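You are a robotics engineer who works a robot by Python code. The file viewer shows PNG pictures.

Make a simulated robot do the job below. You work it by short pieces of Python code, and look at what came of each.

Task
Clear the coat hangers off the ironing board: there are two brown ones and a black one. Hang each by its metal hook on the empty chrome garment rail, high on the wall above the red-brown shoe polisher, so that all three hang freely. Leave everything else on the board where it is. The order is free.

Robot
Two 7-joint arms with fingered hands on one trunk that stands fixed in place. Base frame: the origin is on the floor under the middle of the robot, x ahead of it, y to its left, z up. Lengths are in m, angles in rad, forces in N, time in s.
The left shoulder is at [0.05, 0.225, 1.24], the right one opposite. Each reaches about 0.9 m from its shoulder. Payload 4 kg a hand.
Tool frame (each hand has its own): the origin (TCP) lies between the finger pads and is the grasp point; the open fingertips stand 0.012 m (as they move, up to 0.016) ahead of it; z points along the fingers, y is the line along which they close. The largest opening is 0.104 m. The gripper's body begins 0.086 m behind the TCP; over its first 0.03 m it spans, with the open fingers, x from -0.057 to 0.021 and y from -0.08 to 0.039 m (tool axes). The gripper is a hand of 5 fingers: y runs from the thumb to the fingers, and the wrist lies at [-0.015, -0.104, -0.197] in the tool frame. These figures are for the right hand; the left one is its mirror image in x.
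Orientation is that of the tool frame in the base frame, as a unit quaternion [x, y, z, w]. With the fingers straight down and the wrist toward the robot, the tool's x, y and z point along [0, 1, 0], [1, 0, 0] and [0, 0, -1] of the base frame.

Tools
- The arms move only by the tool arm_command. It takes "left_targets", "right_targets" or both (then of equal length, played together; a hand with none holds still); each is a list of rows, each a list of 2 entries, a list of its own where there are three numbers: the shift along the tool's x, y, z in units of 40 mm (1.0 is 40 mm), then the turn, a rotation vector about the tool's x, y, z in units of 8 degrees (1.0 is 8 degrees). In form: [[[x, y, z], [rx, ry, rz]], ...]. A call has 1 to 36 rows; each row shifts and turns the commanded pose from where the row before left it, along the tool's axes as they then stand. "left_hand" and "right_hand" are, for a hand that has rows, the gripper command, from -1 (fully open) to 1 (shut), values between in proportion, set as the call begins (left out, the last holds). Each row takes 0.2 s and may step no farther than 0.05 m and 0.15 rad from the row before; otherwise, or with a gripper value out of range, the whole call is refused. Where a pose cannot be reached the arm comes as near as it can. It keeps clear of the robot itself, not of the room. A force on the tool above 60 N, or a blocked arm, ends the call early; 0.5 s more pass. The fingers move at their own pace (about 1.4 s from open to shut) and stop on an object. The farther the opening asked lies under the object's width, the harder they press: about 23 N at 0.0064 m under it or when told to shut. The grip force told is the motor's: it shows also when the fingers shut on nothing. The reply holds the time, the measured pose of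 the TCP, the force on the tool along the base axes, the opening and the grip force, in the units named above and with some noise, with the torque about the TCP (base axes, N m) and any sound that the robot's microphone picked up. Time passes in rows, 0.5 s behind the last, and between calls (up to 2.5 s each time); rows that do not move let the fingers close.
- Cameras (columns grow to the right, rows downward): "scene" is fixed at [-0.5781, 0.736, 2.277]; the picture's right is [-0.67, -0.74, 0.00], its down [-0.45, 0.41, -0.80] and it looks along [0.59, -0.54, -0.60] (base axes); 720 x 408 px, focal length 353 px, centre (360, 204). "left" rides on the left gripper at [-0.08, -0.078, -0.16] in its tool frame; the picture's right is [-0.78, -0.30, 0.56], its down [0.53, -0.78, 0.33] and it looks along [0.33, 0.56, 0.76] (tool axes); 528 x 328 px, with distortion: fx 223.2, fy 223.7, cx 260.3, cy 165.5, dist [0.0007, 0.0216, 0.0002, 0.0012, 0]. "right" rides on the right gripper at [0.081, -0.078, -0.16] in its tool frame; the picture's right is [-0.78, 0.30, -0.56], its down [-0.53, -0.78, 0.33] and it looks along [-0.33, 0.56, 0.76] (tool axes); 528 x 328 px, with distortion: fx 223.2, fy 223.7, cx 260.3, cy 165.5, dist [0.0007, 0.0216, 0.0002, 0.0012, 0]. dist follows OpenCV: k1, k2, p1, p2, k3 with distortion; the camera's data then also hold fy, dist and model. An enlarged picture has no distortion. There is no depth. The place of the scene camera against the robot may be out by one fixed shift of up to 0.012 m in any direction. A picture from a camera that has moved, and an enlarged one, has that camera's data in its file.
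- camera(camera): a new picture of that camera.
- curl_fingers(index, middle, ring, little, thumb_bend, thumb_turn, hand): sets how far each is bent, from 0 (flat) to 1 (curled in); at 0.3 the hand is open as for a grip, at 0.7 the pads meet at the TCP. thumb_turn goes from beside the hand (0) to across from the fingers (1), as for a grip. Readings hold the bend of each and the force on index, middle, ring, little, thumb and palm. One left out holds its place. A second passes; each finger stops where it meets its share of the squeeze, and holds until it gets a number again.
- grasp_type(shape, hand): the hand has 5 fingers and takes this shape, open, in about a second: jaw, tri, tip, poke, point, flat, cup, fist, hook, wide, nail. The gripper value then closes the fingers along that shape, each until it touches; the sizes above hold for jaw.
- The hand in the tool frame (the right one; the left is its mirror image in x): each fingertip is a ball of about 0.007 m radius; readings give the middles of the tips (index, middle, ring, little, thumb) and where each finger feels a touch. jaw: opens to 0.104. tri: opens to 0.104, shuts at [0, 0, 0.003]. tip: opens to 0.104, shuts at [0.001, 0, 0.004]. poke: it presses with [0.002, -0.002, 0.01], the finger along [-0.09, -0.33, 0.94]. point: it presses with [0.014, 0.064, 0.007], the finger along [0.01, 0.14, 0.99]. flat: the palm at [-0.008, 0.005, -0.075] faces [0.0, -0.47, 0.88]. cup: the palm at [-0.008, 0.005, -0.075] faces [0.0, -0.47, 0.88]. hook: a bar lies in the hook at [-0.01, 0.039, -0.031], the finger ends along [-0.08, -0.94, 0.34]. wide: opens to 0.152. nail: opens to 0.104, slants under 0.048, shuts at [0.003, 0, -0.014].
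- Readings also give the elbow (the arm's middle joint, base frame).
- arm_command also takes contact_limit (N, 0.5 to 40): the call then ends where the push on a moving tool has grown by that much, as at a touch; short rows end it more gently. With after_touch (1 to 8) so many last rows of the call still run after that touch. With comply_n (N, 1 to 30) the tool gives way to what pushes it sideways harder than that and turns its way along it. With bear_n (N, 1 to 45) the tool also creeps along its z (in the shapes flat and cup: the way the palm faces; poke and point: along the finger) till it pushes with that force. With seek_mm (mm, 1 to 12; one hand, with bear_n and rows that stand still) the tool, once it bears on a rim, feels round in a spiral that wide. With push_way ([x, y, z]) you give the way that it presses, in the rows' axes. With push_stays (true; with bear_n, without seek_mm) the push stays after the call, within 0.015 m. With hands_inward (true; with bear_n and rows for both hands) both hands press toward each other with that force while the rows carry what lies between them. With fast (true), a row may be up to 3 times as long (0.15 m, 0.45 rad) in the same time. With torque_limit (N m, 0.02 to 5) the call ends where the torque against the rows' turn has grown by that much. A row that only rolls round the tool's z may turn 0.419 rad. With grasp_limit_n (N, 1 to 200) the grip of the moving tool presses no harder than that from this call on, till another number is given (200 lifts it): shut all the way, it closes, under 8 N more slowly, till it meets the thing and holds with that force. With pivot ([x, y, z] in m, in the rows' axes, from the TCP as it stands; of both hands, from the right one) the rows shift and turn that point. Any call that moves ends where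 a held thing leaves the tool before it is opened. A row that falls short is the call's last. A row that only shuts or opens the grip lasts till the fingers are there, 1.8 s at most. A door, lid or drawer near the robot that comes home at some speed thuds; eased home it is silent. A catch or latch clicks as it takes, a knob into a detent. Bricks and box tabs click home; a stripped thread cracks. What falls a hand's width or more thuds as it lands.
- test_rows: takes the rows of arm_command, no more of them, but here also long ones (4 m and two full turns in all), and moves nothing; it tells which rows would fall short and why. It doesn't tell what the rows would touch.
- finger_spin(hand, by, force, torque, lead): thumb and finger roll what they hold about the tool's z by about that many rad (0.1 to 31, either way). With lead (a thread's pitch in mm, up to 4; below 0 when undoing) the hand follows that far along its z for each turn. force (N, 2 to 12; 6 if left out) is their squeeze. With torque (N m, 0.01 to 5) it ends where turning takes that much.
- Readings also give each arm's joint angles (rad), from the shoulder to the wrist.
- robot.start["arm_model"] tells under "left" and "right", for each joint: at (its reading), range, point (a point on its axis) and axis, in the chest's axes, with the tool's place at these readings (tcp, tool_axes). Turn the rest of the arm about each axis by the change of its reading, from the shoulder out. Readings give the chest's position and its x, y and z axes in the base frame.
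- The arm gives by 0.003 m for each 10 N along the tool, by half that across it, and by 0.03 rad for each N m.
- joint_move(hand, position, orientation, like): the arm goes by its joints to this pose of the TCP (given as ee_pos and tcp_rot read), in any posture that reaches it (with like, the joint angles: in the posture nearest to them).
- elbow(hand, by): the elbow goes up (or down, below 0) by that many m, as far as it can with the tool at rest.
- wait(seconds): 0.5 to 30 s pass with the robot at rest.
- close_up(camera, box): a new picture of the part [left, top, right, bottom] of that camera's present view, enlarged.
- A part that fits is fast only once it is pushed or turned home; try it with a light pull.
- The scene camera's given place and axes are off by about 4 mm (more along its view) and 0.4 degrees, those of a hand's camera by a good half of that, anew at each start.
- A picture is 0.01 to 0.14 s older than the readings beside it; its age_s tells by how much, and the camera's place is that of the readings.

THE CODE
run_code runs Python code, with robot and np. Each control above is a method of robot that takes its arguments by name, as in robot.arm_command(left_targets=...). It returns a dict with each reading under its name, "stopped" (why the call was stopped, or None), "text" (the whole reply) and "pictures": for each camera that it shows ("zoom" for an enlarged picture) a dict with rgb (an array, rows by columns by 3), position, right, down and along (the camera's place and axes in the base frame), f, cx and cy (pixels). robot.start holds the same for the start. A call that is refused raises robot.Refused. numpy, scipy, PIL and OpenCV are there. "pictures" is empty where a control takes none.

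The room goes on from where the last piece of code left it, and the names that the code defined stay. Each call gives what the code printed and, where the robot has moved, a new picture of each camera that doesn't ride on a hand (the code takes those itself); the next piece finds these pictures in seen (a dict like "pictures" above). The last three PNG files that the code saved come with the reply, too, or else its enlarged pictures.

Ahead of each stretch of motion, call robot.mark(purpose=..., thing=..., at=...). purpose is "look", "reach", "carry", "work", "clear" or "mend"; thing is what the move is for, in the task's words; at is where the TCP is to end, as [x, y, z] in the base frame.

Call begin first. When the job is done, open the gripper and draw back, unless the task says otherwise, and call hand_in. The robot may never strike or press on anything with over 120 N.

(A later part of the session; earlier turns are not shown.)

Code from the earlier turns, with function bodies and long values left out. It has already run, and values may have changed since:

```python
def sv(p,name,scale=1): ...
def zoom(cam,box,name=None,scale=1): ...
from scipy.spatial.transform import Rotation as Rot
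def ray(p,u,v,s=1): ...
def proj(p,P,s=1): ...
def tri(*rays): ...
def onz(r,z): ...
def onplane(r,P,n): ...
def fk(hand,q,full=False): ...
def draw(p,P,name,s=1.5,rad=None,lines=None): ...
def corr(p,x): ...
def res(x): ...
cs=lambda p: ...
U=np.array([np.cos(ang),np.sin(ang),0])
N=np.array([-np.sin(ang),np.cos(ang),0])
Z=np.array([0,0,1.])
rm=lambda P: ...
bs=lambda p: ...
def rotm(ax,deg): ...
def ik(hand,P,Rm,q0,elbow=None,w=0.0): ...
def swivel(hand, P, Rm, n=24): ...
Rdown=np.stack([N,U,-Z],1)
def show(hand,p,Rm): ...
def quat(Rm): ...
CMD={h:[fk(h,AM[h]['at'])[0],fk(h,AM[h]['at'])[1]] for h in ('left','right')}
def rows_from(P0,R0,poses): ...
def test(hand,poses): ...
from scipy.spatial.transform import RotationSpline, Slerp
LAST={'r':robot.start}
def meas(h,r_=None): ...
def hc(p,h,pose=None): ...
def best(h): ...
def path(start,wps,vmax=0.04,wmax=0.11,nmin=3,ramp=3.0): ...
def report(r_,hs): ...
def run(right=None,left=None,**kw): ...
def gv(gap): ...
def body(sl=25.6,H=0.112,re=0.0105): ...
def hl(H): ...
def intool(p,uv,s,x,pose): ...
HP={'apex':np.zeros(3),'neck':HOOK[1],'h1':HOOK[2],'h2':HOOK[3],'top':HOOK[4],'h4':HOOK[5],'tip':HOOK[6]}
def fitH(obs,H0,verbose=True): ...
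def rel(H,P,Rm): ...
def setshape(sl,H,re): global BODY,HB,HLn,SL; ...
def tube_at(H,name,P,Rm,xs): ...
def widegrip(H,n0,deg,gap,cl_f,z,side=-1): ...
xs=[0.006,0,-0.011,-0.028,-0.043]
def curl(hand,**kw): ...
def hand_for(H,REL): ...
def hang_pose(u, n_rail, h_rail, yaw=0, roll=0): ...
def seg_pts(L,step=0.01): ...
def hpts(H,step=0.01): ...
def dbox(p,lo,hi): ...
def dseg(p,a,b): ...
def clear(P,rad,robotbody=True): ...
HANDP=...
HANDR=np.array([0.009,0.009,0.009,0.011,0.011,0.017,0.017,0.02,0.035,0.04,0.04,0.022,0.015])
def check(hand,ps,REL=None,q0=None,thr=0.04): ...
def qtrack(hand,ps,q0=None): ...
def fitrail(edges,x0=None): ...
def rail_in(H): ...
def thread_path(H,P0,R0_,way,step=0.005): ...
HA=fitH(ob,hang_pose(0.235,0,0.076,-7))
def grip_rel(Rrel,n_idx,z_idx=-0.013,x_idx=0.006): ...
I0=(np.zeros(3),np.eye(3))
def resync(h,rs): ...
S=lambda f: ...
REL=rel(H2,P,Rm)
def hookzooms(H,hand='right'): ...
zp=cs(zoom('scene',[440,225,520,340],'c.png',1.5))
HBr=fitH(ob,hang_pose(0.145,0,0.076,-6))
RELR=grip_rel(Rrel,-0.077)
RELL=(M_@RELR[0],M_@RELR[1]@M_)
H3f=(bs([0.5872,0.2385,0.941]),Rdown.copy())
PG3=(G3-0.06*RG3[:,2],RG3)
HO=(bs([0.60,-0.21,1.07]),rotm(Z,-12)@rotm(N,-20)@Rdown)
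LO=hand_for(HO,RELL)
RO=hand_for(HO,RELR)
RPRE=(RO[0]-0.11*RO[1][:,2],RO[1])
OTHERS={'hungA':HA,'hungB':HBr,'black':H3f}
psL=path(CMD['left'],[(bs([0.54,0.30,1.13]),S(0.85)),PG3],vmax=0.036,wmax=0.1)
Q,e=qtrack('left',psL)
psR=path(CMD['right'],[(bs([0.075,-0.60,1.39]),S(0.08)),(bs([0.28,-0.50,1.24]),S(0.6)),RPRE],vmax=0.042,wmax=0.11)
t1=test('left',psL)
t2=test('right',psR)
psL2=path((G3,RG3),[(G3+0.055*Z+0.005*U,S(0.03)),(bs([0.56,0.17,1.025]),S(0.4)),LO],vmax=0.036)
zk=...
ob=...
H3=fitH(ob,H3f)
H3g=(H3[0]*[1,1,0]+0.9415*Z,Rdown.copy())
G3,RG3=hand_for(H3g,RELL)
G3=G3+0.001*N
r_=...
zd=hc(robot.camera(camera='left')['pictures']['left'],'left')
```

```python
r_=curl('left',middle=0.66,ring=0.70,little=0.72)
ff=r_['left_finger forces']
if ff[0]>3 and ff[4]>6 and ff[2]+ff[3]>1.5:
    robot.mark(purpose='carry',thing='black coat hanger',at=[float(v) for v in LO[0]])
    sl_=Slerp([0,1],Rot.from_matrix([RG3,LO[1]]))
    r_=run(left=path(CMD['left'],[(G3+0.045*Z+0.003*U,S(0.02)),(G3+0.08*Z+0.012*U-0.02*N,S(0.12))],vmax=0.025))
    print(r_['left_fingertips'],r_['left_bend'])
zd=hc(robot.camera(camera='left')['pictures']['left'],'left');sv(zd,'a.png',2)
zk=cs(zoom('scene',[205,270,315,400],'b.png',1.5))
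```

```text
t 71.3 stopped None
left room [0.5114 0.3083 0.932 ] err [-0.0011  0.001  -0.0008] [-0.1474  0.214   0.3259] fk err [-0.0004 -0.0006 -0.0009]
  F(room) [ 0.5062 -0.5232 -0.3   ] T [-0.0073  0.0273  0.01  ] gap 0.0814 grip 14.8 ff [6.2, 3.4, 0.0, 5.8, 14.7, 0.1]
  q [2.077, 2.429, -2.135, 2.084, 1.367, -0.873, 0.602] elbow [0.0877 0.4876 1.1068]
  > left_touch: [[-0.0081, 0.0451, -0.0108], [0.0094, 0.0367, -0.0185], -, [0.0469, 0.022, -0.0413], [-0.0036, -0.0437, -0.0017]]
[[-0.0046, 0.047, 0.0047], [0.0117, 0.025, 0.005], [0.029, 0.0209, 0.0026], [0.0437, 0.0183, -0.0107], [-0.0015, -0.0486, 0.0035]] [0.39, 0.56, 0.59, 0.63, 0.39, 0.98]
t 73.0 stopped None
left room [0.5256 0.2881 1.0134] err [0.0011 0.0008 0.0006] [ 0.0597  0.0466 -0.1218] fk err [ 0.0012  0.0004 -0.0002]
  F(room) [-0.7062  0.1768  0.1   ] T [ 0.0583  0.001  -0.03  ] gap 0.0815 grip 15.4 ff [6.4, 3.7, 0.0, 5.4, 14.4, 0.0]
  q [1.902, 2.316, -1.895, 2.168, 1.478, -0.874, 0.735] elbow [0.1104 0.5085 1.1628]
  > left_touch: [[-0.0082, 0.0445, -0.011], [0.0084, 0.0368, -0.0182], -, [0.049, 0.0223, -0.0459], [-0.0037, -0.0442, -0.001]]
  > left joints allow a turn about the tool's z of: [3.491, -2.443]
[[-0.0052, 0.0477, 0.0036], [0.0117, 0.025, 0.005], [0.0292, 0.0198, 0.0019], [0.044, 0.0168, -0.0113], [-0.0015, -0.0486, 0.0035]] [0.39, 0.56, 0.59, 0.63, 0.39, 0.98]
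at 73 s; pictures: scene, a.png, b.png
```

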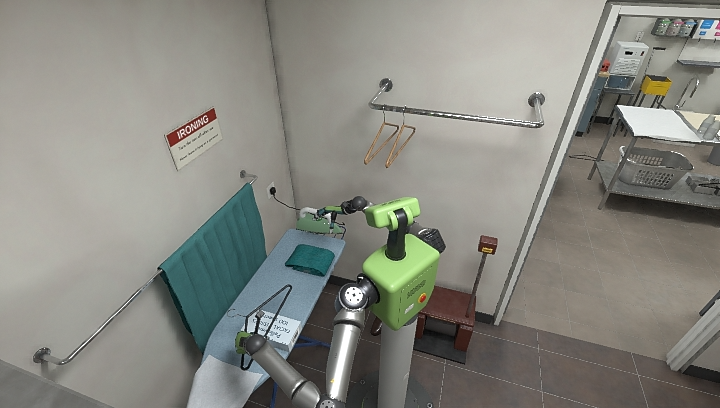

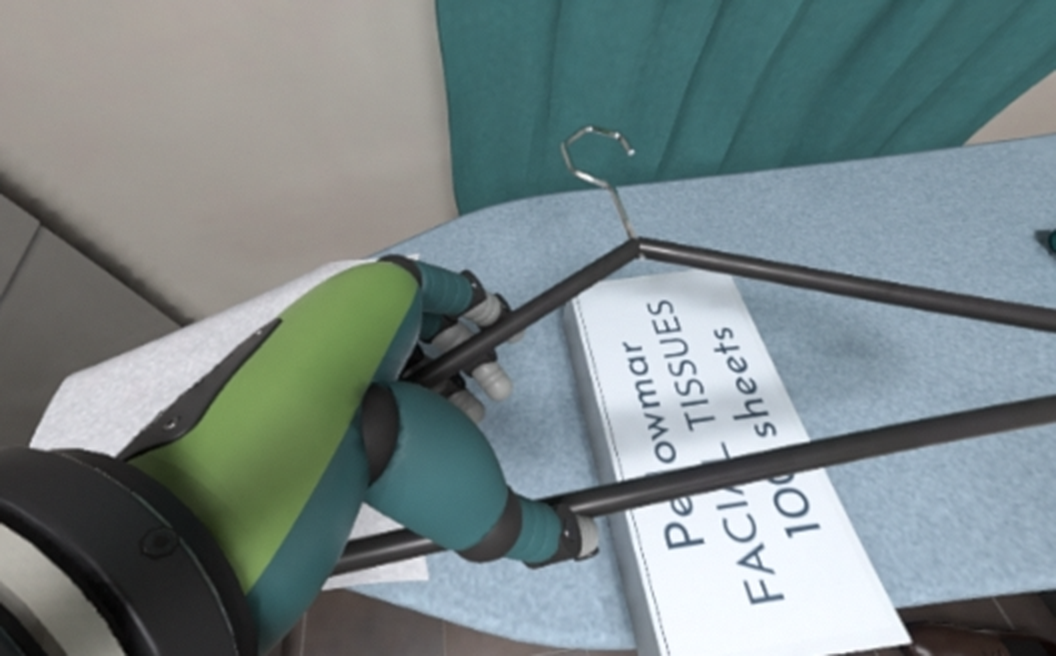

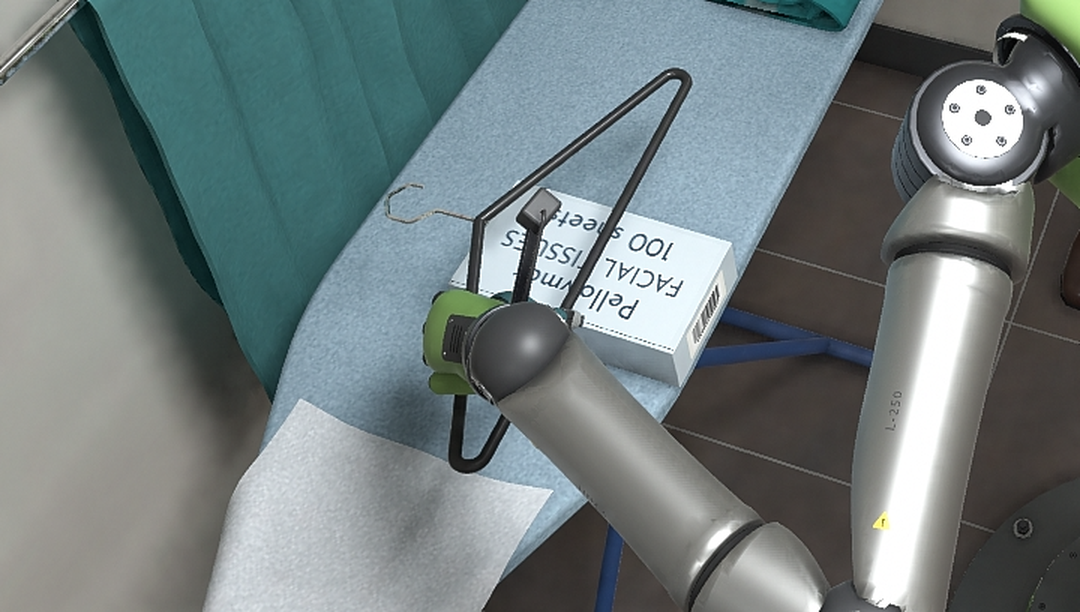

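```python
ob=[(zd,2,'apex',(638,248)),(zd,2,'neck',(611,186)),(zd,2,'tip',(632,153)),(zd,2,'h1',(574,172)),(zd,2,'top',(589,128)),(zd,2,'shP',(440,368)),(zd,2,'shM',(1040,317)),(zd,2,'bar',(1040,413)),(zd,2,'bar',(620,497)),(zd,2,'bar',(380,551)),
(zk,1.5,'endM',(678,75)),(zk,1.5,'endP',(467,466)),(zk,1.5,'tip',(423,188)),(zk,1.5,'apex',(479,221)),(zk,1.5,'neck',(435,211)),(zk,1.5,'bar',(620,208)),(zk,1.5,'shM',(600,129))]
P,Rm=best('left');H3=fitH(ob,(P+Rm@RELL[0],Rm@RELL[1]));RL=rel(H3,P,Rm);print(RL)
LO=hand_for(HO,RL)
sl_=Slerp([0,1],Rot.from_matrix([CMD['left'][1],LO[1]]))
psL2=path(CMD['left'],[(bs([0.565,0.12,1.03]),S(0.45)),LO],vmax=0.034)
check('left',psL2,RL)
RH=CMD['right'][0]+HANDP@CMD['right'][1].T
print('min dist to right hand',min((np.linalg.norm(hpts((P+Rm@RL[0],Rm@RL[1]))[:,None]-RH[None],axis=2)-HANDR).min() for P,Rm in psL2))
t_=test('left',psL2)
if 'every row' in t_['text']:
    r_=run(left=psL2);print(r_['left_fingertips'])
    zl_=hc(robot.camera(camera='left')['pictures']['left'],'left');sv(zl_,'c.png',2)
    zd=hc(zoom('right',[60,60,350,328]),'right')
    P,Rm=best('left');H3=(P+Rm@RL[0],Rm@RL[1])
    draw(zd,None,'a.png',2,lines=hl(H3))
    zk=cs(zoom('scene',[255,195,365,295],'b.png',1.5))
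```

```text
apex [0.6001 0.2204 1.0246] n [-0.0512  0.9984  0.0259] h [0.9982 0.0504 0.0324] rms mm 0.85 max 2.33
(array([-0.0742,  0.0625,  0.0285]), array([[ 0.8056, -0.151 ,  0.5728],
       [ 0.09  ,  0.987 ,  0.1335],
       [-0.5855, -0.0561,  0.8087]]))
0 tcp [0.53 0.28 1.01] el [0.11 0.51 1.16] q [ 1.9  2.3 -1.9  2.2  1.5 -0.9  0.8]
1 tcp [0.53 0.26 1.02] el [0.13 0.51 1.16] q [ 1.9  2.3 -1.9  2.2  1.4 -0.8  0.8]
2 tcp [0.54 0.23 1.02] el [0.15 0.51 1.16] q [ 1.9  2.2 -2.   2.2  1.3 -0.8  0.9]
3 tcp [0.55 0.19 1.02] el [0.18 0.51 1.16] q [ 2.   2.1 -2.   2.3  1.2 -0.8  1. ]
4 tcp [0.56 0.16 1.03] el [0.2  0.51 1.17] q [ 2.   2.1 -2.1  2.3  1.1 -0.8  1.2]
5 tcp [0.56 0.13 1.03] el [0.23 0.51 1.17] q [ 2.1  2.  -2.2  2.3  1.  -0.8  1.3]
6 tcp [0.57 0.1  1.03] el [0.27 0.5  1.18] q [ 2.1  1.9 -2.2  2.3  0.9 -0.7  1.5]
7 tcp [0.57 0.07 1.03] el [0.3  0.49 1.2 ] q [ 2.1  1.8 -2.3  2.3  0.7 -0.7  1.6]
8 tcp [0.57 0.03 1.03] el [0.33 0.47 1.23] q [ 2.1  1.6 -2.4  2.3  0.6 -0.7  1.8]
9 tcp [0.57 0.   1.03] el [0.37 0.45 1.25] q [ 2.1  1.5 -2.4  2.3  0.5 -0.7  2. ]
10 tcp [ 0.56 -0.03  1.04] el [0.4  0.42 1.27] q [ 2.   1.4 -2.3  2.3  0.4 -0.8  2.2]
11 tcp [ 0.56 -0.06  1.04] el [0.43 0.39 1.28] q [ 2.   1.2 -2.3  2.3  0.3 -0.8  2.3]
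12 tcp [ 0.56 -0.1   1.04] el [0.45 0.35 1.28] q [ 1.9  1.1 -2.2  2.3  0.3 -0.9  2.4]
13 tcp [ 0.55 -0.12  1.04] el [0.46 0.33 1.29] q [ 1.9  1.  -2.2  2.3  0.3 -0.9  2.4]
14 tcp [ 0.55 -0.13  1.04] el [0.47 0.32 1.29] q [ 1.9  1.  -2.2  2.3  0.2 -0.9  2.4]
min dist to right hand 0.06285158375530736
every row is in reach
left fingertips at the last pose, as now bent (base frame): [[0.588, 0.178, 1.045], [0.564, 0.182, 1.029], [0.555, 0.195, 1.02], [0.544, 0.213, 1.022], [0.5, 0.144, 1.023]]
t 76.4 stopped None
left room [ 0.5511 -0.1285  1.0341] err [-0.0019 -0.001  -0.0011] [0.0147 0.1486 0.0182] fk err [-0.0014 -0.0011 -0.0013]
  F(room) [ 0.0964 -0.633  -1.3   ] T [-0.0013 -0.0223 -0.01  ] gap 0.0814 grip 13.9 ff [6.2, 3.2, 0.1, 5.0, 14.1, 0.0]
  q [1.717, 1.047, -2.033, 2.255, 0.267, -0.962, 2.339] elbow [0.4672 0.3297 1.2604]
  > left_touch: [[-0.0082, 0.0446, -0.0114], [0.0093, 0.0382, -0.019], -, [0.0492, 0.0227, -0.045], [-0.0027, -0.044, -0.0011]]
  > left joints allow a turn about the tool's z of: [6.283, -1.396]
[[-0.0052, 0.0477, 0.0036], [0.0117, 0.025, 0.005], [0.0292, 0.0198, 0.0019], [0.044, 0.0168, -0.0113], [-0.0024, -0.0483, 0.0033]]
at 76 s; pictures: scene, c.png, a.png, b.png
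```

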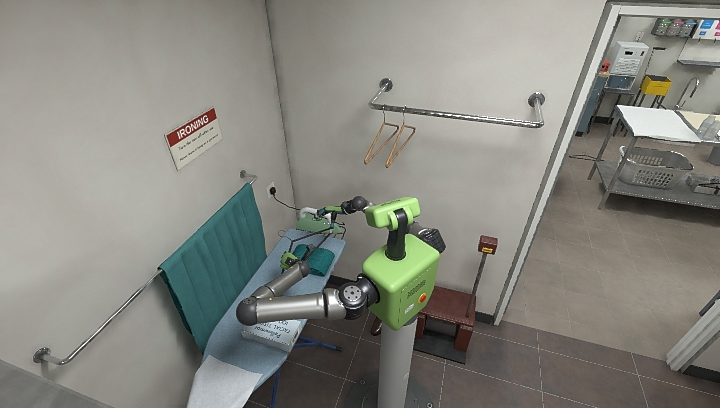

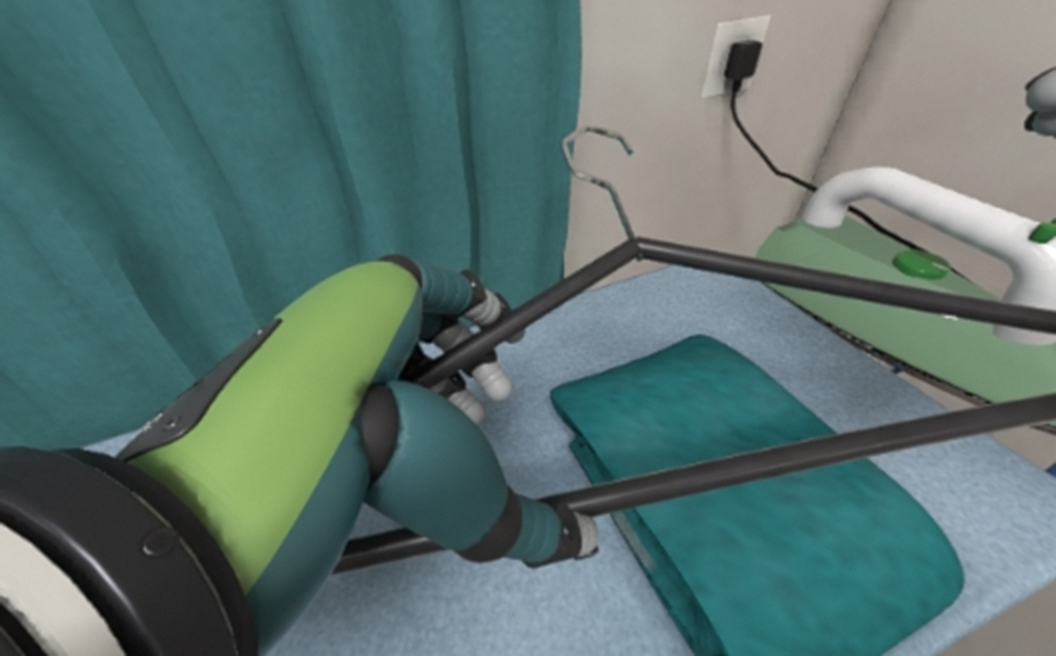

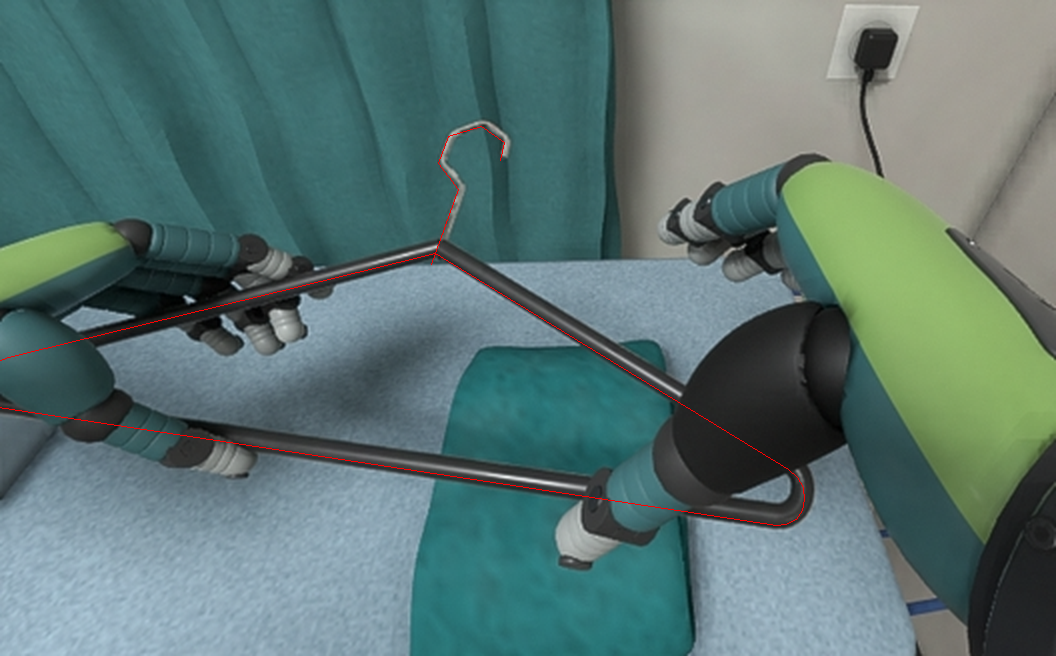

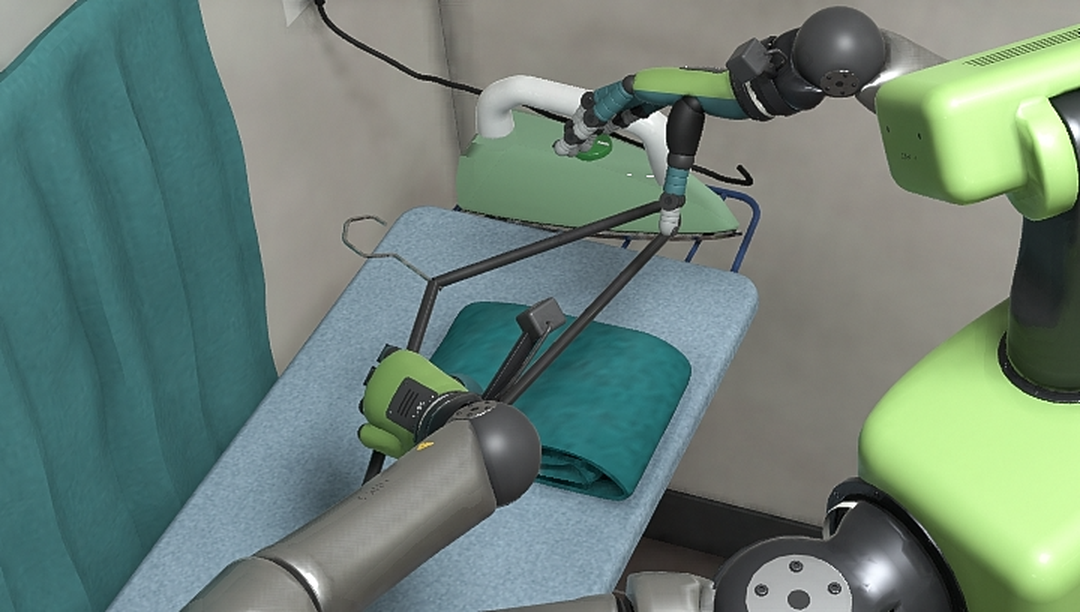

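```python
ob=[(zd,2,'apex',(440,248)),(zd,2,'neck',(462,187)),(zd,2,'tip',(505,158)),(zd,2,'top',(486,124)),(zd,2,'shP',(120,329)),(zd,2,'shM',(660,379)),(zd,2,'bar',(300,444)),(zd,2,'bar',(560,484)),(zd,2,'bar',(740,511)),(zd,2,'endM',(803,490)),
(zl_,2,'apex',(638,248)),(zl_,2,'tip',(631,153)),(zl_,2,'shM',(1040,319)),(zl_,2,'bar',(1040,412)),(zl_,2,'bar',(620,497)),
(zk,1.5,'apex',(435,283)),(zk,1.5,'tip',(386,224)),(zk,1.5,'neck',(395,255)),(zk,1.5,'bar',(620,284)),(zk,1.5,'shM',(620,219))]
H3=fitH(ob,H3)
RELR=grip_rel(REL[1],-0.08,z_idx=-0.0145);print(RELR[0],REL[0],tube_at(RELR,'shM',*I0,xs),tube_at(RELR,'bar',*I0,[0]))
resync('right',[r_])
RO=hand_for(H3,RELR)
ps=path(CMD['right'],[(RO[0]-0.05*RO[1][:,2],RO[1]),RO],vmax=0.022,wmax=0.05)
t_=test('right',ps)
if 'every row' in t_['text']:
    robot.mark(purpose='reach',thing='black coat hanger',at=[float(v) for v in RO[0]])
    r_=run(right=ps)
    print(r_['left_finger forces'])
    zd=hc(robot.camera(camera='right')['pictures']['right'],'right');draw(zd,None,'a.png',2,lines=hl(H3))
    zl_=hc(zoom('left',[290,60,528,300],'c.png',2),'left')
    print(tube_at(H3,'shM',*best('right'),xs),tube_at(H3,'bar',*best('right'),[0]))
```

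```text
apex [ 0.6012 -0.2131  1.068 ] n [0.2061 0.9785 0.005 ] h [ 0.918  -0.1951  0.3454] rms mm 1.08 max 3.17
[0.0789 0.062  0.0272] [0.0805 0.0621 0.0275] [[ 0.006   0.0378 -0.0145]
 [ 0.      0.0358 -0.0179]
 [-0.011   0.0321 -0.0242]
 [-0.028   0.0265 -0.0339]
 [-0.043   0.0215 -0.0425]] [[ 0.     -0.0378 -0.0047]]
every row is in reach
right fingertips at the last pose, as now bent (base frame): [[0.641, 0.044, 1.046], [0.646, 0.031, 1.036], [0.65, 0.016, 1.029], [0.651, -0.008, 1.036], [0.528, 0.017, 1.021]]
t 78.1 stopped None
right room [ 0.5223 -0.2689  1.0334] err [0.0009 0.001  0.0004] [-0.0736 -0.0449  0.2443] fk err [0.0006 0.0013 0.0005]
  F(room) [ 0.233  -0.5964  0.2   ] T [ 0.0296 -0.0287 -0.01  ] gap 0.1018 grip 0.0 ff [0.1, 0.0, 0.1, 0.1, 0.1, 0.1]
  q [0.796, 0.417, -0.782, 1.824, 0.712, -1.042, 0.937] elbow [ 0.0766 -0.4544  1.0225]
  > left_touch: [[-0.0079, 0.0453, -0.0116], [0.0085, 0.0382, -0.0181], -, [0.0485, 0.0223, -0.0463], [-0.0035, -0.0442, -0.0005]]
  > right joints allow a turn about the tool's z of: [2.443, -3.316]
[6.3, 3.2, 0.0, 5.0, 14.0, 0.0]
[[ 0.006   0.0377 -0.0142]
 [ 0.      0.0358 -0.0176]
 [-0.011   0.0322 -0.0239]
 [-0.028   0.0266 -0.0336]
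 [-0.043   0.0217 -0.0422]] [[ 0.     -0.0384 -0.0042]]
at 78 s; pictures: scene, a.png, c.png
```

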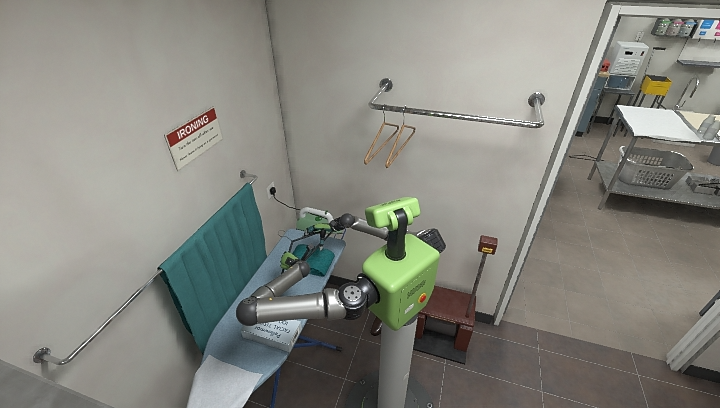

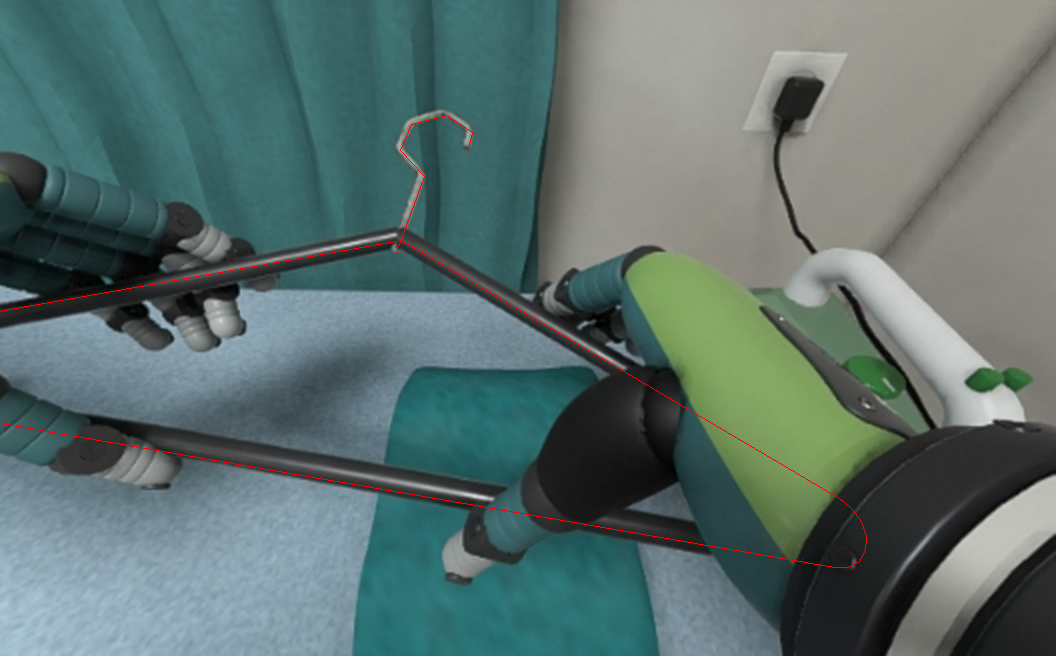

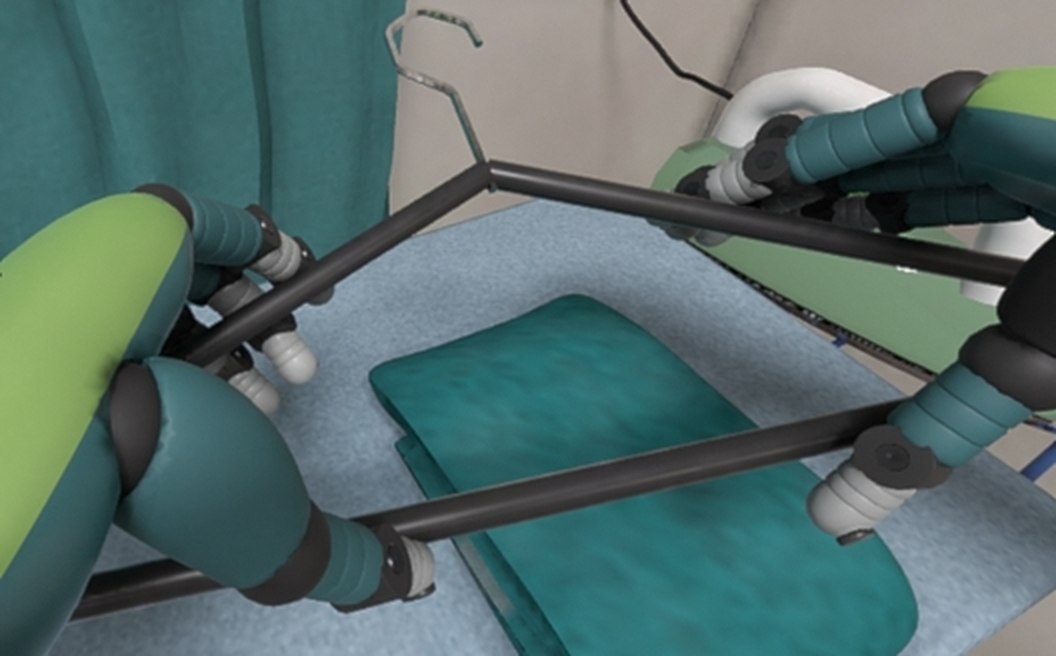

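```python
r_=run(right=[tuple(CMD['right'])]*8,right_hand=1.0,grasp_limit_n=15)
print(r_['left_finger forces'],r_['right_fingertips'],r_['right_bend'])
ff=r_['right_finger forces']
if ff[0]+ff[1]>5 and ff[4]>5:
    r_=curl('right',middle=0.66,ring=0.70,little=0.72)
    print(r_['left_finger forces'],rm(r_['left_force']))
zd=hc(robot.camera(camera='right')['pictures']['right'],'right');sv(zd,'a.png',2)
```

```text
t 80.6 stopped None
right room [ 0.5223 -0.2691  1.0337] err [0.0009 0.0007 0.0007] [-0.054  -0.0145  0.1587] fk err [0.0006 0.0013 0.0005]
  F(room) [ 0.4196 -0.4732  0.4   ] T [ 0.0433 -0.025   0.02  ] gap 0.0779 grip 5.2 ff [0.1, 0.6, 0.0, 0.0, 0.0, 0.1]
  q [0.796, 0.417, -0.782, 1.824, 0.712, -1.042, 0.935] elbow [ 0.0766 -0.4544  1.0225]
  > left_touch: [[-0.0081, 0.0454, -0.011], [0.0083, 0.0384, -0.0174], -, [0.0484, 0.0218, -0.0467], [-0.0025, -0.0435, -0.0011]]
  > right_touch: [-, [-0.0066, 0.0363, -0.0195], -, -, -]
  > right joints allow a turn about the tool's z of: [2.443, -3.316]
[5.5, 3.1, 0.0, 6.2, 14.7, 0.0] [[0.0054, 0.0534, 0.0039], [-0.011, 0.0224, 0.0039], [-0.0274, 0.0219, -0.0003], [-0.0421, 0.0219, -0.0123], [0.0001, -0.0559, 0.0033]] [0.35, 0.58, 0.59, 0.61, 0.33, 0.98]
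at 81 s; pictures: scene, a.png
```

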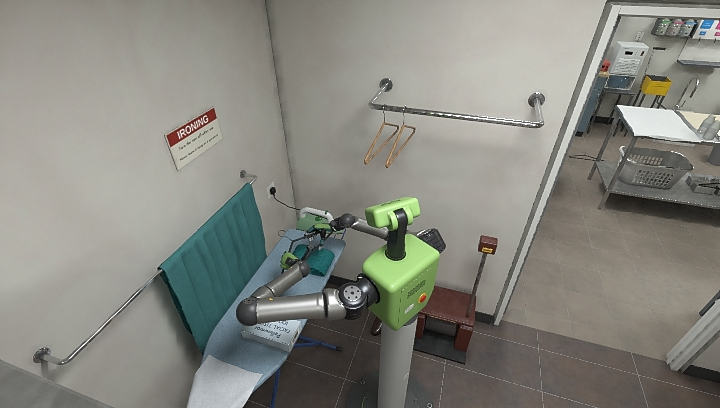

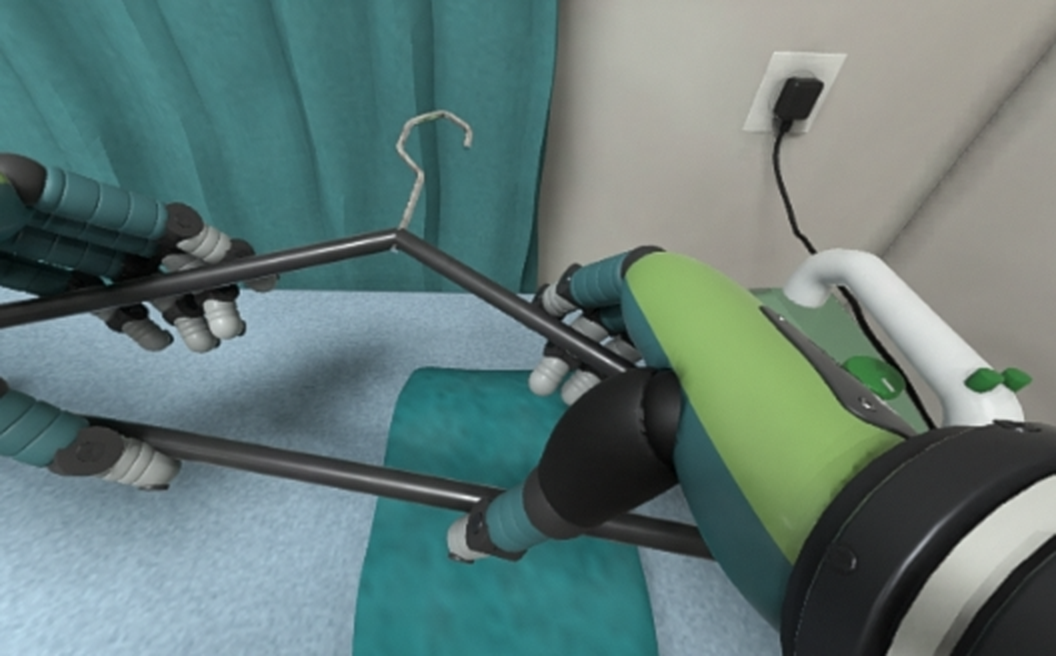

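```python
r_=robot.wait(seconds=0.5);LAST['r']=r_;report(r_,['right','left']);print(r_['right_fingertips'],r_['right_bend'])
```

```text
t 81.3 stopped None
right room [ 0.522  -0.2691  1.0337] err [0.0006 0.0008 0.0007] [ 0.062  -0.101   0.1113] fk err [0.0001 0.0007 0.0008]
  F(room) [-0.167  -1.2892 -0.2   ] T [0.039  0.1276 0.08  ] gap 0.0758 grip 14.9 ff [8.1, 3.8, 0.2, 0.0, 13.0, 0.1]
  q [0.798, 0.419, -0.782, 1.824, 0.717, -1.044, 0.934] elbow [ 0.0745 -0.4535  1.0224]
left room [ 0.5518 -0.1286  1.0348] err [-0.0011 -0.0011 -0.0004] [-0.2554 -0.0431  0.4236] fk err [-0.0004 -0.0007 -0.0003]
  F(room) [ 0.5732  0.5928 -1.1   ] T [ 0.0366 -0.1366 -0.01  ] gap 0.0814 grip 14.4 ff [6.1, 2.9, 0.1, 6.0, 13.7, 0.0]
  q [1.717, 1.049, -2.033, 2.255, 0.26, -0.962, 2.339] elbow [0.4672 0.3297 1.2604]
  > left_touch: [[-0.0082, 0.045, -0.0126], [0.0088, 0.0371, -0.0175], -, [0.0488, 0.0213, -0.0455], [-0.0027, -0.0428, -0.0008]]
  > right_touch: [[0.009, 0.0434, -0.0146], [-0.0092, 0.0373, -0.0218], -, -, [0.0012, -0.043, -0.0049]]
[[0.0061, 0.0484, 0.0054], [-0.0112, 0.0214, 0.0034], [-0.0269, 0.0314, -0.0008], [-0.0419, 0.0338, -0.012], [-0.0003, -0.0494, 0.0033]] [0.38, 0.6, 0.51, 0.51, 0.35, 0.99]
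at 81 s; pictures: scene
```

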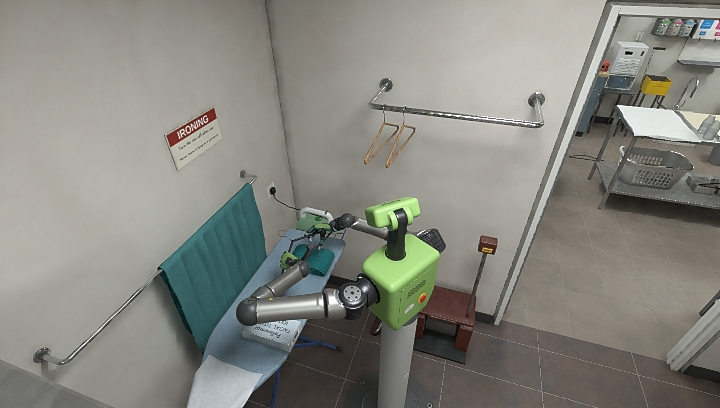

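```python
r_=curl('right',middle=0.66,ring=0.70,little=0.72)
ff=r_['right_finger forces']
if ff[0]>3 and ff[4]>6 and ff[2]+ff[3]>1.5:
    PL,RL_=CMD['left']
    LOUT=(PL-0.15*RL_[:,2]+0.03*U,RL_)
    robot.mark(purpose='clear',thing='black coat hanger',at=[float(v) for v in LOUT[0]])
    r_=run(left=[(PL,RL_)],left_hand=-1.0);print(r_['right_finger forces'])
    if r_['left_finger_gap']>0.098 and max(r_['left_finger forces'])<1.5:
        ps=path(CMD['left'],[(PL-0.06*RL_[:,2],RL_),LOUT],vmax=0.03);t_=test('left',ps)
        if 'every row' not in t_['text']: ps=path(CMD['left'],[(PL-0.07*RL_[:,2],RL_)],vmax=0.025)
        r_=run(left=ps);print(r_['right_finger forces'])
zd=hc(robot.camera(camera='right')['pictures']['right'],'right');sv(zd,'a.png',2)
zk=cs(zoom('scene',[255,195,365,295],'b.png',1.5))
```

```text
t 82.6 stopped None
right room [ 0.5219 -0.2691  1.0336] err [0.0004 0.0008 0.0006] [ 0.1816 -0.0491 -0.2796] fk err [-0.      0.0016  0.0001]
  F(room) [-1.2366 -1.9419 -0.6   ] T [-0.0479  0.097   0.27  ] gap 0.0813 grip 14.3 ff [5.2, 3.2, 0.1, 5.8, 14.4, 0.0]
  q [0.799, 0.419, -0.784, 1.822, 0.723, -1.042, 0.927] elbow [ 0.0731 -0.4574  1.0214]
  > left_touch: [[-0.0079, 0.0446, -0.0112], [0.0089, 0.0368, -0.0183], [0.0289, 0.0307, -0.0303], [0.0491, 0.0217, -0.0474], [-0.0021, -0.0442, -0.0006]]
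  > right_touch: [[0.0089, 0.0422, -0.0146], [-0.009, 0.0353, -0.0222], -, [-0.0487, 0.0211, -0.0492], [0.0021, -0.0455, -0.0053]]
[[0.0062, 0.0455, 0.0052], [-0.0118, 0.0194, 0.0041], [-0.0289, 0.0197, 0.0037], [-0.044, 0.0148, -0.0116], [0.0012, -0.0497, 0.0033]] [0.39, 0.61, 0.59, 0.66, 0.35, 0.98]
t 84.3 stopped None
left room [ 0.5517 -0.1287  1.0347] err [-0.0012 -0.0011 -0.0005] [ 0.0915 -0.075  -0.1329] fk err [-0.0012 -0.0011 -0.0013]
  F(room) [ 0.0732 -0.2732 -0.5   ] T [0.01   0.0173 0.    ] gap 0.0995 grip 0.1 ff [0.6, 0.0, 0.1, 0.0, 0.0, 0.1]
  q [1.717, 1.049, -2.032, 2.253, 0.271, -0.955, 2.339] elbow [0.4666 0.332  1.2573]
  > left_touch: [[-0.0076, 0.0469, -0.0125], -, -, -, -]
  > right_touch: [[0.0091, 0.042, -0.0145], [-0.009, 0.0353, -0.0223], -, [-0.0479, 0.0196, -0.049], [0.0016, -0.0438, -0.0053]]
  > left joints allow a turn about the tool's z of: [6.283, -1.396]
[6.3, 3.2, 0.0, 4.0, 13.7, 0.0]
every row is in reach
left fingertips at the last pose, as now bent (base frame): [[0.564, 0.271, 1.166], [0.562, 0.283, 1.154], [0.557, 0.298, 1.148], [0.542, 0.316, 1.152], [0.457, 0.229, 1.138]]
t 86.3 stopped None
left room [ 0.5684 -0.0358  1.1502] err [ 0.0001 -0.0012 -0.0018] [ 0.0915 -0.075  -0.1329] fk err [-0.0009 -0.0017 -0.0022]
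  F(room) [-0.0366  0.1366  0.5   ] T [ 0.0287  0.0296 -0.01  ] gap 0.1036 grip 0.0 ff [0.0, 0.1, 0.0, 0.0, 0.0, 0.0]
  q [2.053, 1.419, -1.962, 2.339, 0.833, -0.869, 1.794] elbow [0.3855 0.4319 1.2667]
  > right_touch: [[0.0084, 0.0414, -0.0152], [-0.0093, 0.0345, -0.0213], -, [-0.0484, 0.02, -0.0491], [0.0015, -0.0444, -0.0044]]
  > left joints allow a turn about the tool's z of: [0.524, -1.745]
[6.7, 3.3, 0.0, 3.6, 13.1, 0.0]
at 86 s; pictures: scene, a.png, b.png
```

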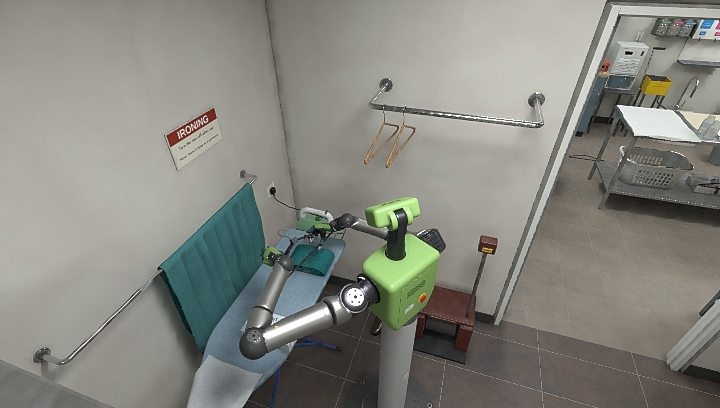

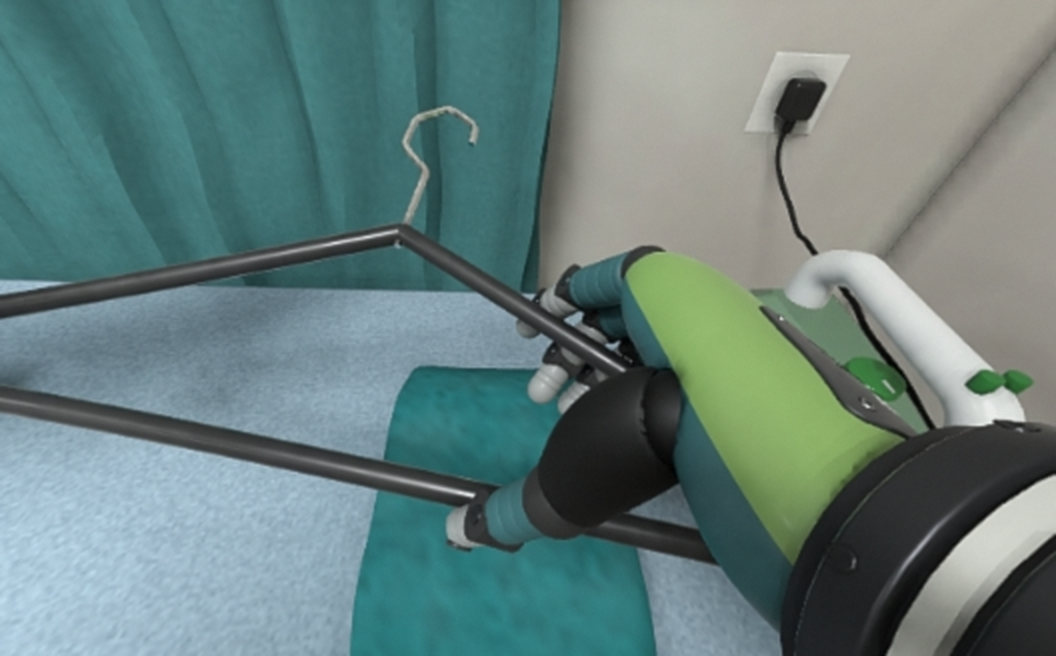

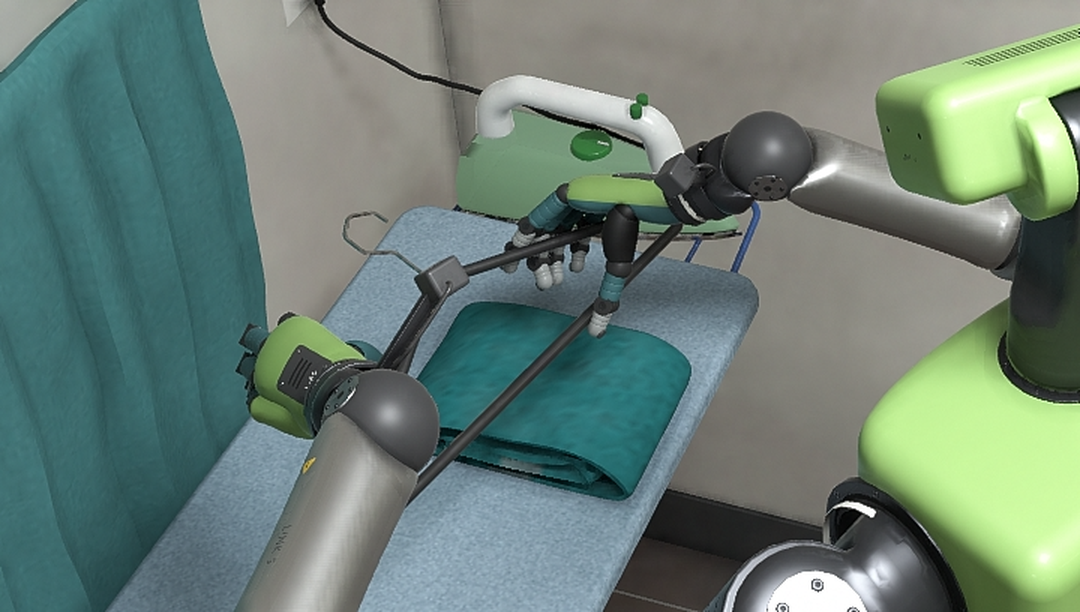

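```python
ob=[(zd,2,'apex',(402,235)),(zd,2,'neck',(427,172)),(zd,2,'tip',(472,142)),(zd,2,'h1',(406,143)),(zd,2,'top',(452,109)),(zd,2,'shP',(10,305)),(zd,2,'shM',(500,293)),(zd,2,'shM',(610,362)),(zd,2,'bar',(10,400)),(zd,2,'bar',(440,489)),(zd,2,'bar',(670,538)),
(zk,1.5,'tip',(388,220)),(zk,1.5,'neck',(395,252)),(zk,1.5,'bar',(440,463)),(zk,1.5,'bar',(560,345)),(zk,1.5,'bar',(660,245)),(zk,1.5,'shM',(490,264))]
P,Rm=best('right');H3=fitH(ob,H3);REL=rel(H3,P,Rm);print(REL)
for nb in (-0.84,-0.80):
    zt=onplane(ray(zp,495,368,1.5),N*nb,N)[2]; pb=onz(ray(zp,472,486,1.5),zt)
    print(nb,zt,rm(pb),[rm(onplane(ray(zp,*uv,1.5),pb,N)) for uv in [(543,70),(634,85),(530,140)]])
resync('right',[r_])
OTHERS={'hungA':HA,'hungB':HBr}
PRE=hand_for(hang_pose(0.062,-0.058,0.044,-6),REL)
sl_=Slerp([0,1],Rot.from_matrix([CMD['right'][1],PRE[1]]))
psB=path(CMD['right'],[(bs([0.40,-0.42,1.11]),S(0.3)),(bs([0.16,-0.555,1.24]),S(0.85)),(bs([0.068,-0.57,1.39]),S(1)),PRE],vmax=0.038,wmax=0.10)
check('right',psB,REL,thr=0.07);t_=test('right',psB)
LH=CMD['left'][0]+(HANDP*[-1,1,1])@CMD['left'][1].T
print('min dist to left hand',[round((np.linalg.norm(hpts((P+Rm@REL[0],Rm@REL[1]))[:,None]-LH[None],axis=2)-HANDR).min(),3) for P,Rm in psB[:8]])
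```

```text
apex [ 0.6023 -0.2142  1.0687] n [ 0.2375  0.9713 -0.0101] h [ 0.9034 -0.217   0.3699] rms mm 0.74 max 1.64
(array([0.0786, 0.0631, 0.0258]), array([[ 0.8208,  0.183 , -0.541 ],
       [-0.1005,  0.9788,  0.1786],
       [ 0.5623, -0.0922,  0.8218]]))
-0.84 0.2777023151650635 [-0.3562 -0.6437  0.2777] [array([-0.3097, -0.6437,  0.9639]), array([-0.3984, -0.6437,  0.9677]), array([-0.3153, -0.6437,  0.8651])]
-0.8 0.3231585858581367 [-0.351  -0.6082  0.3232] [array([-0.3055, -0.6082,  0.9938]), array([-0.3923, -0.6082,  0.9975]), array([-0.3111, -0.6082,  0.8972])]
0 tcp [ 0.52 -0.28  1.04] el [ 0.07 -0.46  1.02] q [ 0.8  0.5 -0.8  1.8  0.7 -1.   0.9]
1 tcp [ 0.5  -0.3   1.05] el [ 0.05 -0.47  1.03] q [ 0.8  0.5 -0.7  1.9  0.8 -1.   0.9]
2 tcp [ 0.48 -0.33  1.06] el [ 0.01 -0.49  1.03] q [ 0.7  0.6 -0.7  1.9  0.8 -0.9  0.8]
3 tcp [ 0.46 -0.35  1.08] el [-0.02 -0.5   1.04] q [ 0.7  0.7 -0.6  2.   0.9 -0.8  0.8]
4 tcp [ 0.44 -0.38  1.09] el [-0.05 -0.52  1.05] q [ 0.6  0.8 -0.6  2.   1.  -0.7  0.7]
5 tcp [ 0.41 -0.41  1.1 ] el [-0.09 -0.52  1.07] q [ 0.6  0.9 -0.5  2.   1.2 -0.6  0.6]
6 tcp [ 0.39 -0.43  1.12] el [-0.13 -0.53  1.09] q [ 0.5  1.  -0.4  2.   1.4 -0.5  0.4]
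7 tcp [ 0.36 -0.45  1.13] el [-0.16 -0.52  1.08] q [ 0.3  1.1 -0.2  2.   1.6 -0.5  0.1]
8 tcp [ 0.33 -0.47  1.14] el [-0.18 -0.49  1.05] q [ 0.1  1.   0.1  2.   1.8 -0.5 -0.2]
9 tcp [ 0.3  -0.49  1.15] el [-0.19 -0.47  1.02] q [ 0.   0.9  0.3  2.   2.  -0.7 -0.3]
10 tcp [ 0.27 -0.51  1.17] el [-0.19 -0.45  1.  ] q [-0.   0.8  0.4  2.   2.1 -0.8 -0.5]
11 tcp [ 0.24 -0.53  1.18] el [-0.19 -0.43  0.99] q [-0.   0.7  0.5  2.   2.1 -0.9 -0.5]
12 tcp [ 0.21 -0.54  1.2 ] el [-0.18 -0.43  0.98] q [-0.   0.7  0.6  1.9  2.2 -1.  -0.6]
13 tcp [ 0.18 -0.55  1.22] el [-0.18 -0.42  0.98] q [-0.   0.7  0.7  1.9  2.3 -1.  -0.6]
14 tcp [ 0.15 -0.56  1.25] el [-0.18 -0.43  0.98] q [-0.   0.7  0.8  1.9  2.4 -1.1 -0.6]
15 tcp [ 0.13 -0.56  1.28] el [-0.18 -0.44  0.99] q [ 0.   0.7  0.9  1.9  2.4 -1.1 -0.6] H-hungB 0.044
16 tcp [ 0.1  -0.57  1.31] el [-0.18 -0.45  0.99] q [ 0.   0.7  0.9  1.9  2.4 -1.1 -0.6] H-hungB 0.033
17 tcp [ 0.09 -0.57  1.34] el [-0.18 -0.46  1.01] q [ 0.1  0.8  1.   1.8  2.5 -1.1 -0.5] H-hungB 0.051
18 tcp [ 0.07 -0.57  1.37] el [-0.18 -0.47  1.03] q [ 0.1  0.9  1.   1.8  2.5 -1.1 -0.5] H-hungB 0.068
19 tcp [ 0.06 -0.57  1.41] el [-0.19 -0.49  1.05] q [ 0.1  0.9  1.   1.8  2.5 -1.1 -0.4] hand-hungB 0.053
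20 tcp [ 0.06 -0.57  1.45] el [-0.19 -0.51  1.08] q [ 0.1  1.   1.   1.8  2.5 -1.  -0.4] hand-hungB 0.043 arm-polisher 0.067 H-rail 0.066
21 tcp [ 0.06 -0.57  1.49] el [-0.2  -0.52  1.11] q [ 0.2  1.1  1.   1.7  2.6 -1.  -0.4] hand-hungB 0.053 H-rail 0.036
22 tcp [ 0.07 -0.57  1.52] el [-0.21 -0.53  1.15] q [ 0.2  1.2  0.9  1.7  2.6 -0.9 -0.4] hand-hungB 0.040 H-rail 0.021
23 tcp [ 0.07 -0.57  1.55] el [-0.22 -0.53  1.17] q [ 0.2  1.3  0.9  1.6  2.7 -0.9 -0.4] hand-rail 0.060 hand-hungB 0.036 H-rail 0.022
24 tcp [ 0.07 -0.57  1.56] el [-0.22 -0.53  1.19] q [ 0.3  1.4  0.8  1.6  2.7 -0.9 -0.4] hand-rail 0.049 hand-hungB 0.038 H-rail 0.027
every row is in reach
right fingertips at the last pose, as now bent (base frame): [[0.35, -0.449, 1.607], [0.359, -0.459, 1.578], [0.373, -0.469, 1.576], [0.375, -0.489, 1.568], [0.333, -0.45, 1.513]]
min dist to left hand [np.float64(0.1), np.float64(0.087), np.float64(0.074), np.float64(0.077), np.float64(0.095), np.float64(0.123), np.float64(0.155), np.float64(0.189)]
at 86 s; pictures: scene
```

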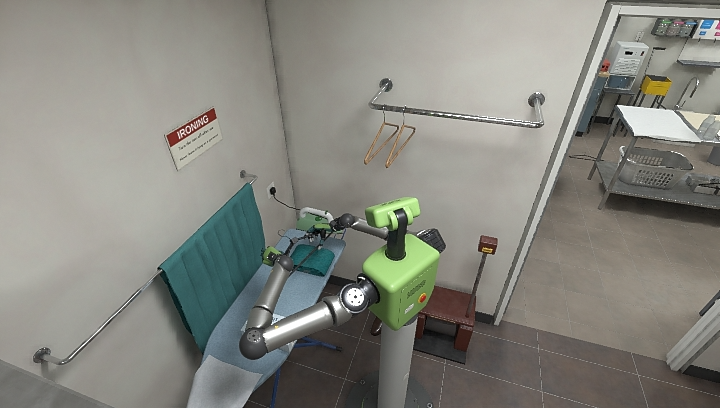

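```python
psB=path(CMD['right'],[(bs([0.40,-0.42,1.11]),S(0.3)),(bs([0.145,-0.555,1.235]),S(0.85)),(bs([0.066,-0.568,1.39]),S(1)),PRE],vmax=0.038,wmax=0.10)
t_=test('right',psB)
robot.mark(purpose='carry',thing='black coat hanger',at=[float(v) for v in hand_for(hang_pose(0.062,0,0.076,-6),REL)[0]])
r_=run(right=psB)
P,Rm=best('right');H3=(P+Rm@REL[0],Rm@REL[1])
ze2,zd3,zd=hookzooms(H3)
for k in HP: print(k,proj(zd3,H3[0]+H3[1]@HP[k],2).round(),proj(ze2,H3[0]+H3[1]@HP[k],1.5).round())
```

```text
every row is in reach
right fingertips at the last pose, as now bent (base frame): [[0.349, -0.449, 1.607], [0.358, -0.459, 1.578], [0.372, -0.469, 1.576], [0.375, -0.489, 1.569], [0.333, -0.45, 1.513]]
t 92.0 stopped None
right room [ 0.0679 -0.5658  1.5607] err [-0.0026  0.0005 -0.0006] [-0.1112  0.169  -0.1506] fk err [-0.0023  0.      0.0002]
  F(room) [ 0.1134  0.3964 -0.4   ] T [-0.015 -0.026  0.   ] gap 0.081 grip 12.4 ff [6.2, 2.6, 0.0, 3.2, 12.3, 0.0]
  q [0.503, 1.3, 0.686, 1.607, 2.552, -0.942, -0.274] elbow [-0.1955 -0.5426  1.1768]
  > right_touch: [[0.0083, 0.0431, -0.015], [-0.0086, 0.0351, -0.0216], -, [-0.048, 0.0195, -0.0492], [0.0022, -0.0438, -0.0043]]
  > right joints allow a turn about the tool's z of: [2.967, -1.571]
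apex [[287. 539.]] [[528. 514.]]
neck [[373. 316.]] [[548. 318.]]
h1 [[296. 224.]] [[532. 275.]]
h2 [[334. 134.]] [[542. 176.]]
top [[455. 103.]] [[572.  92.]]
h4 [[543. 162.]] [[591. 113.]]
tip [[529. 221.]] [[586. 174.]]
at 92 s; pictures: scene, a.png, c.png, b.png
```

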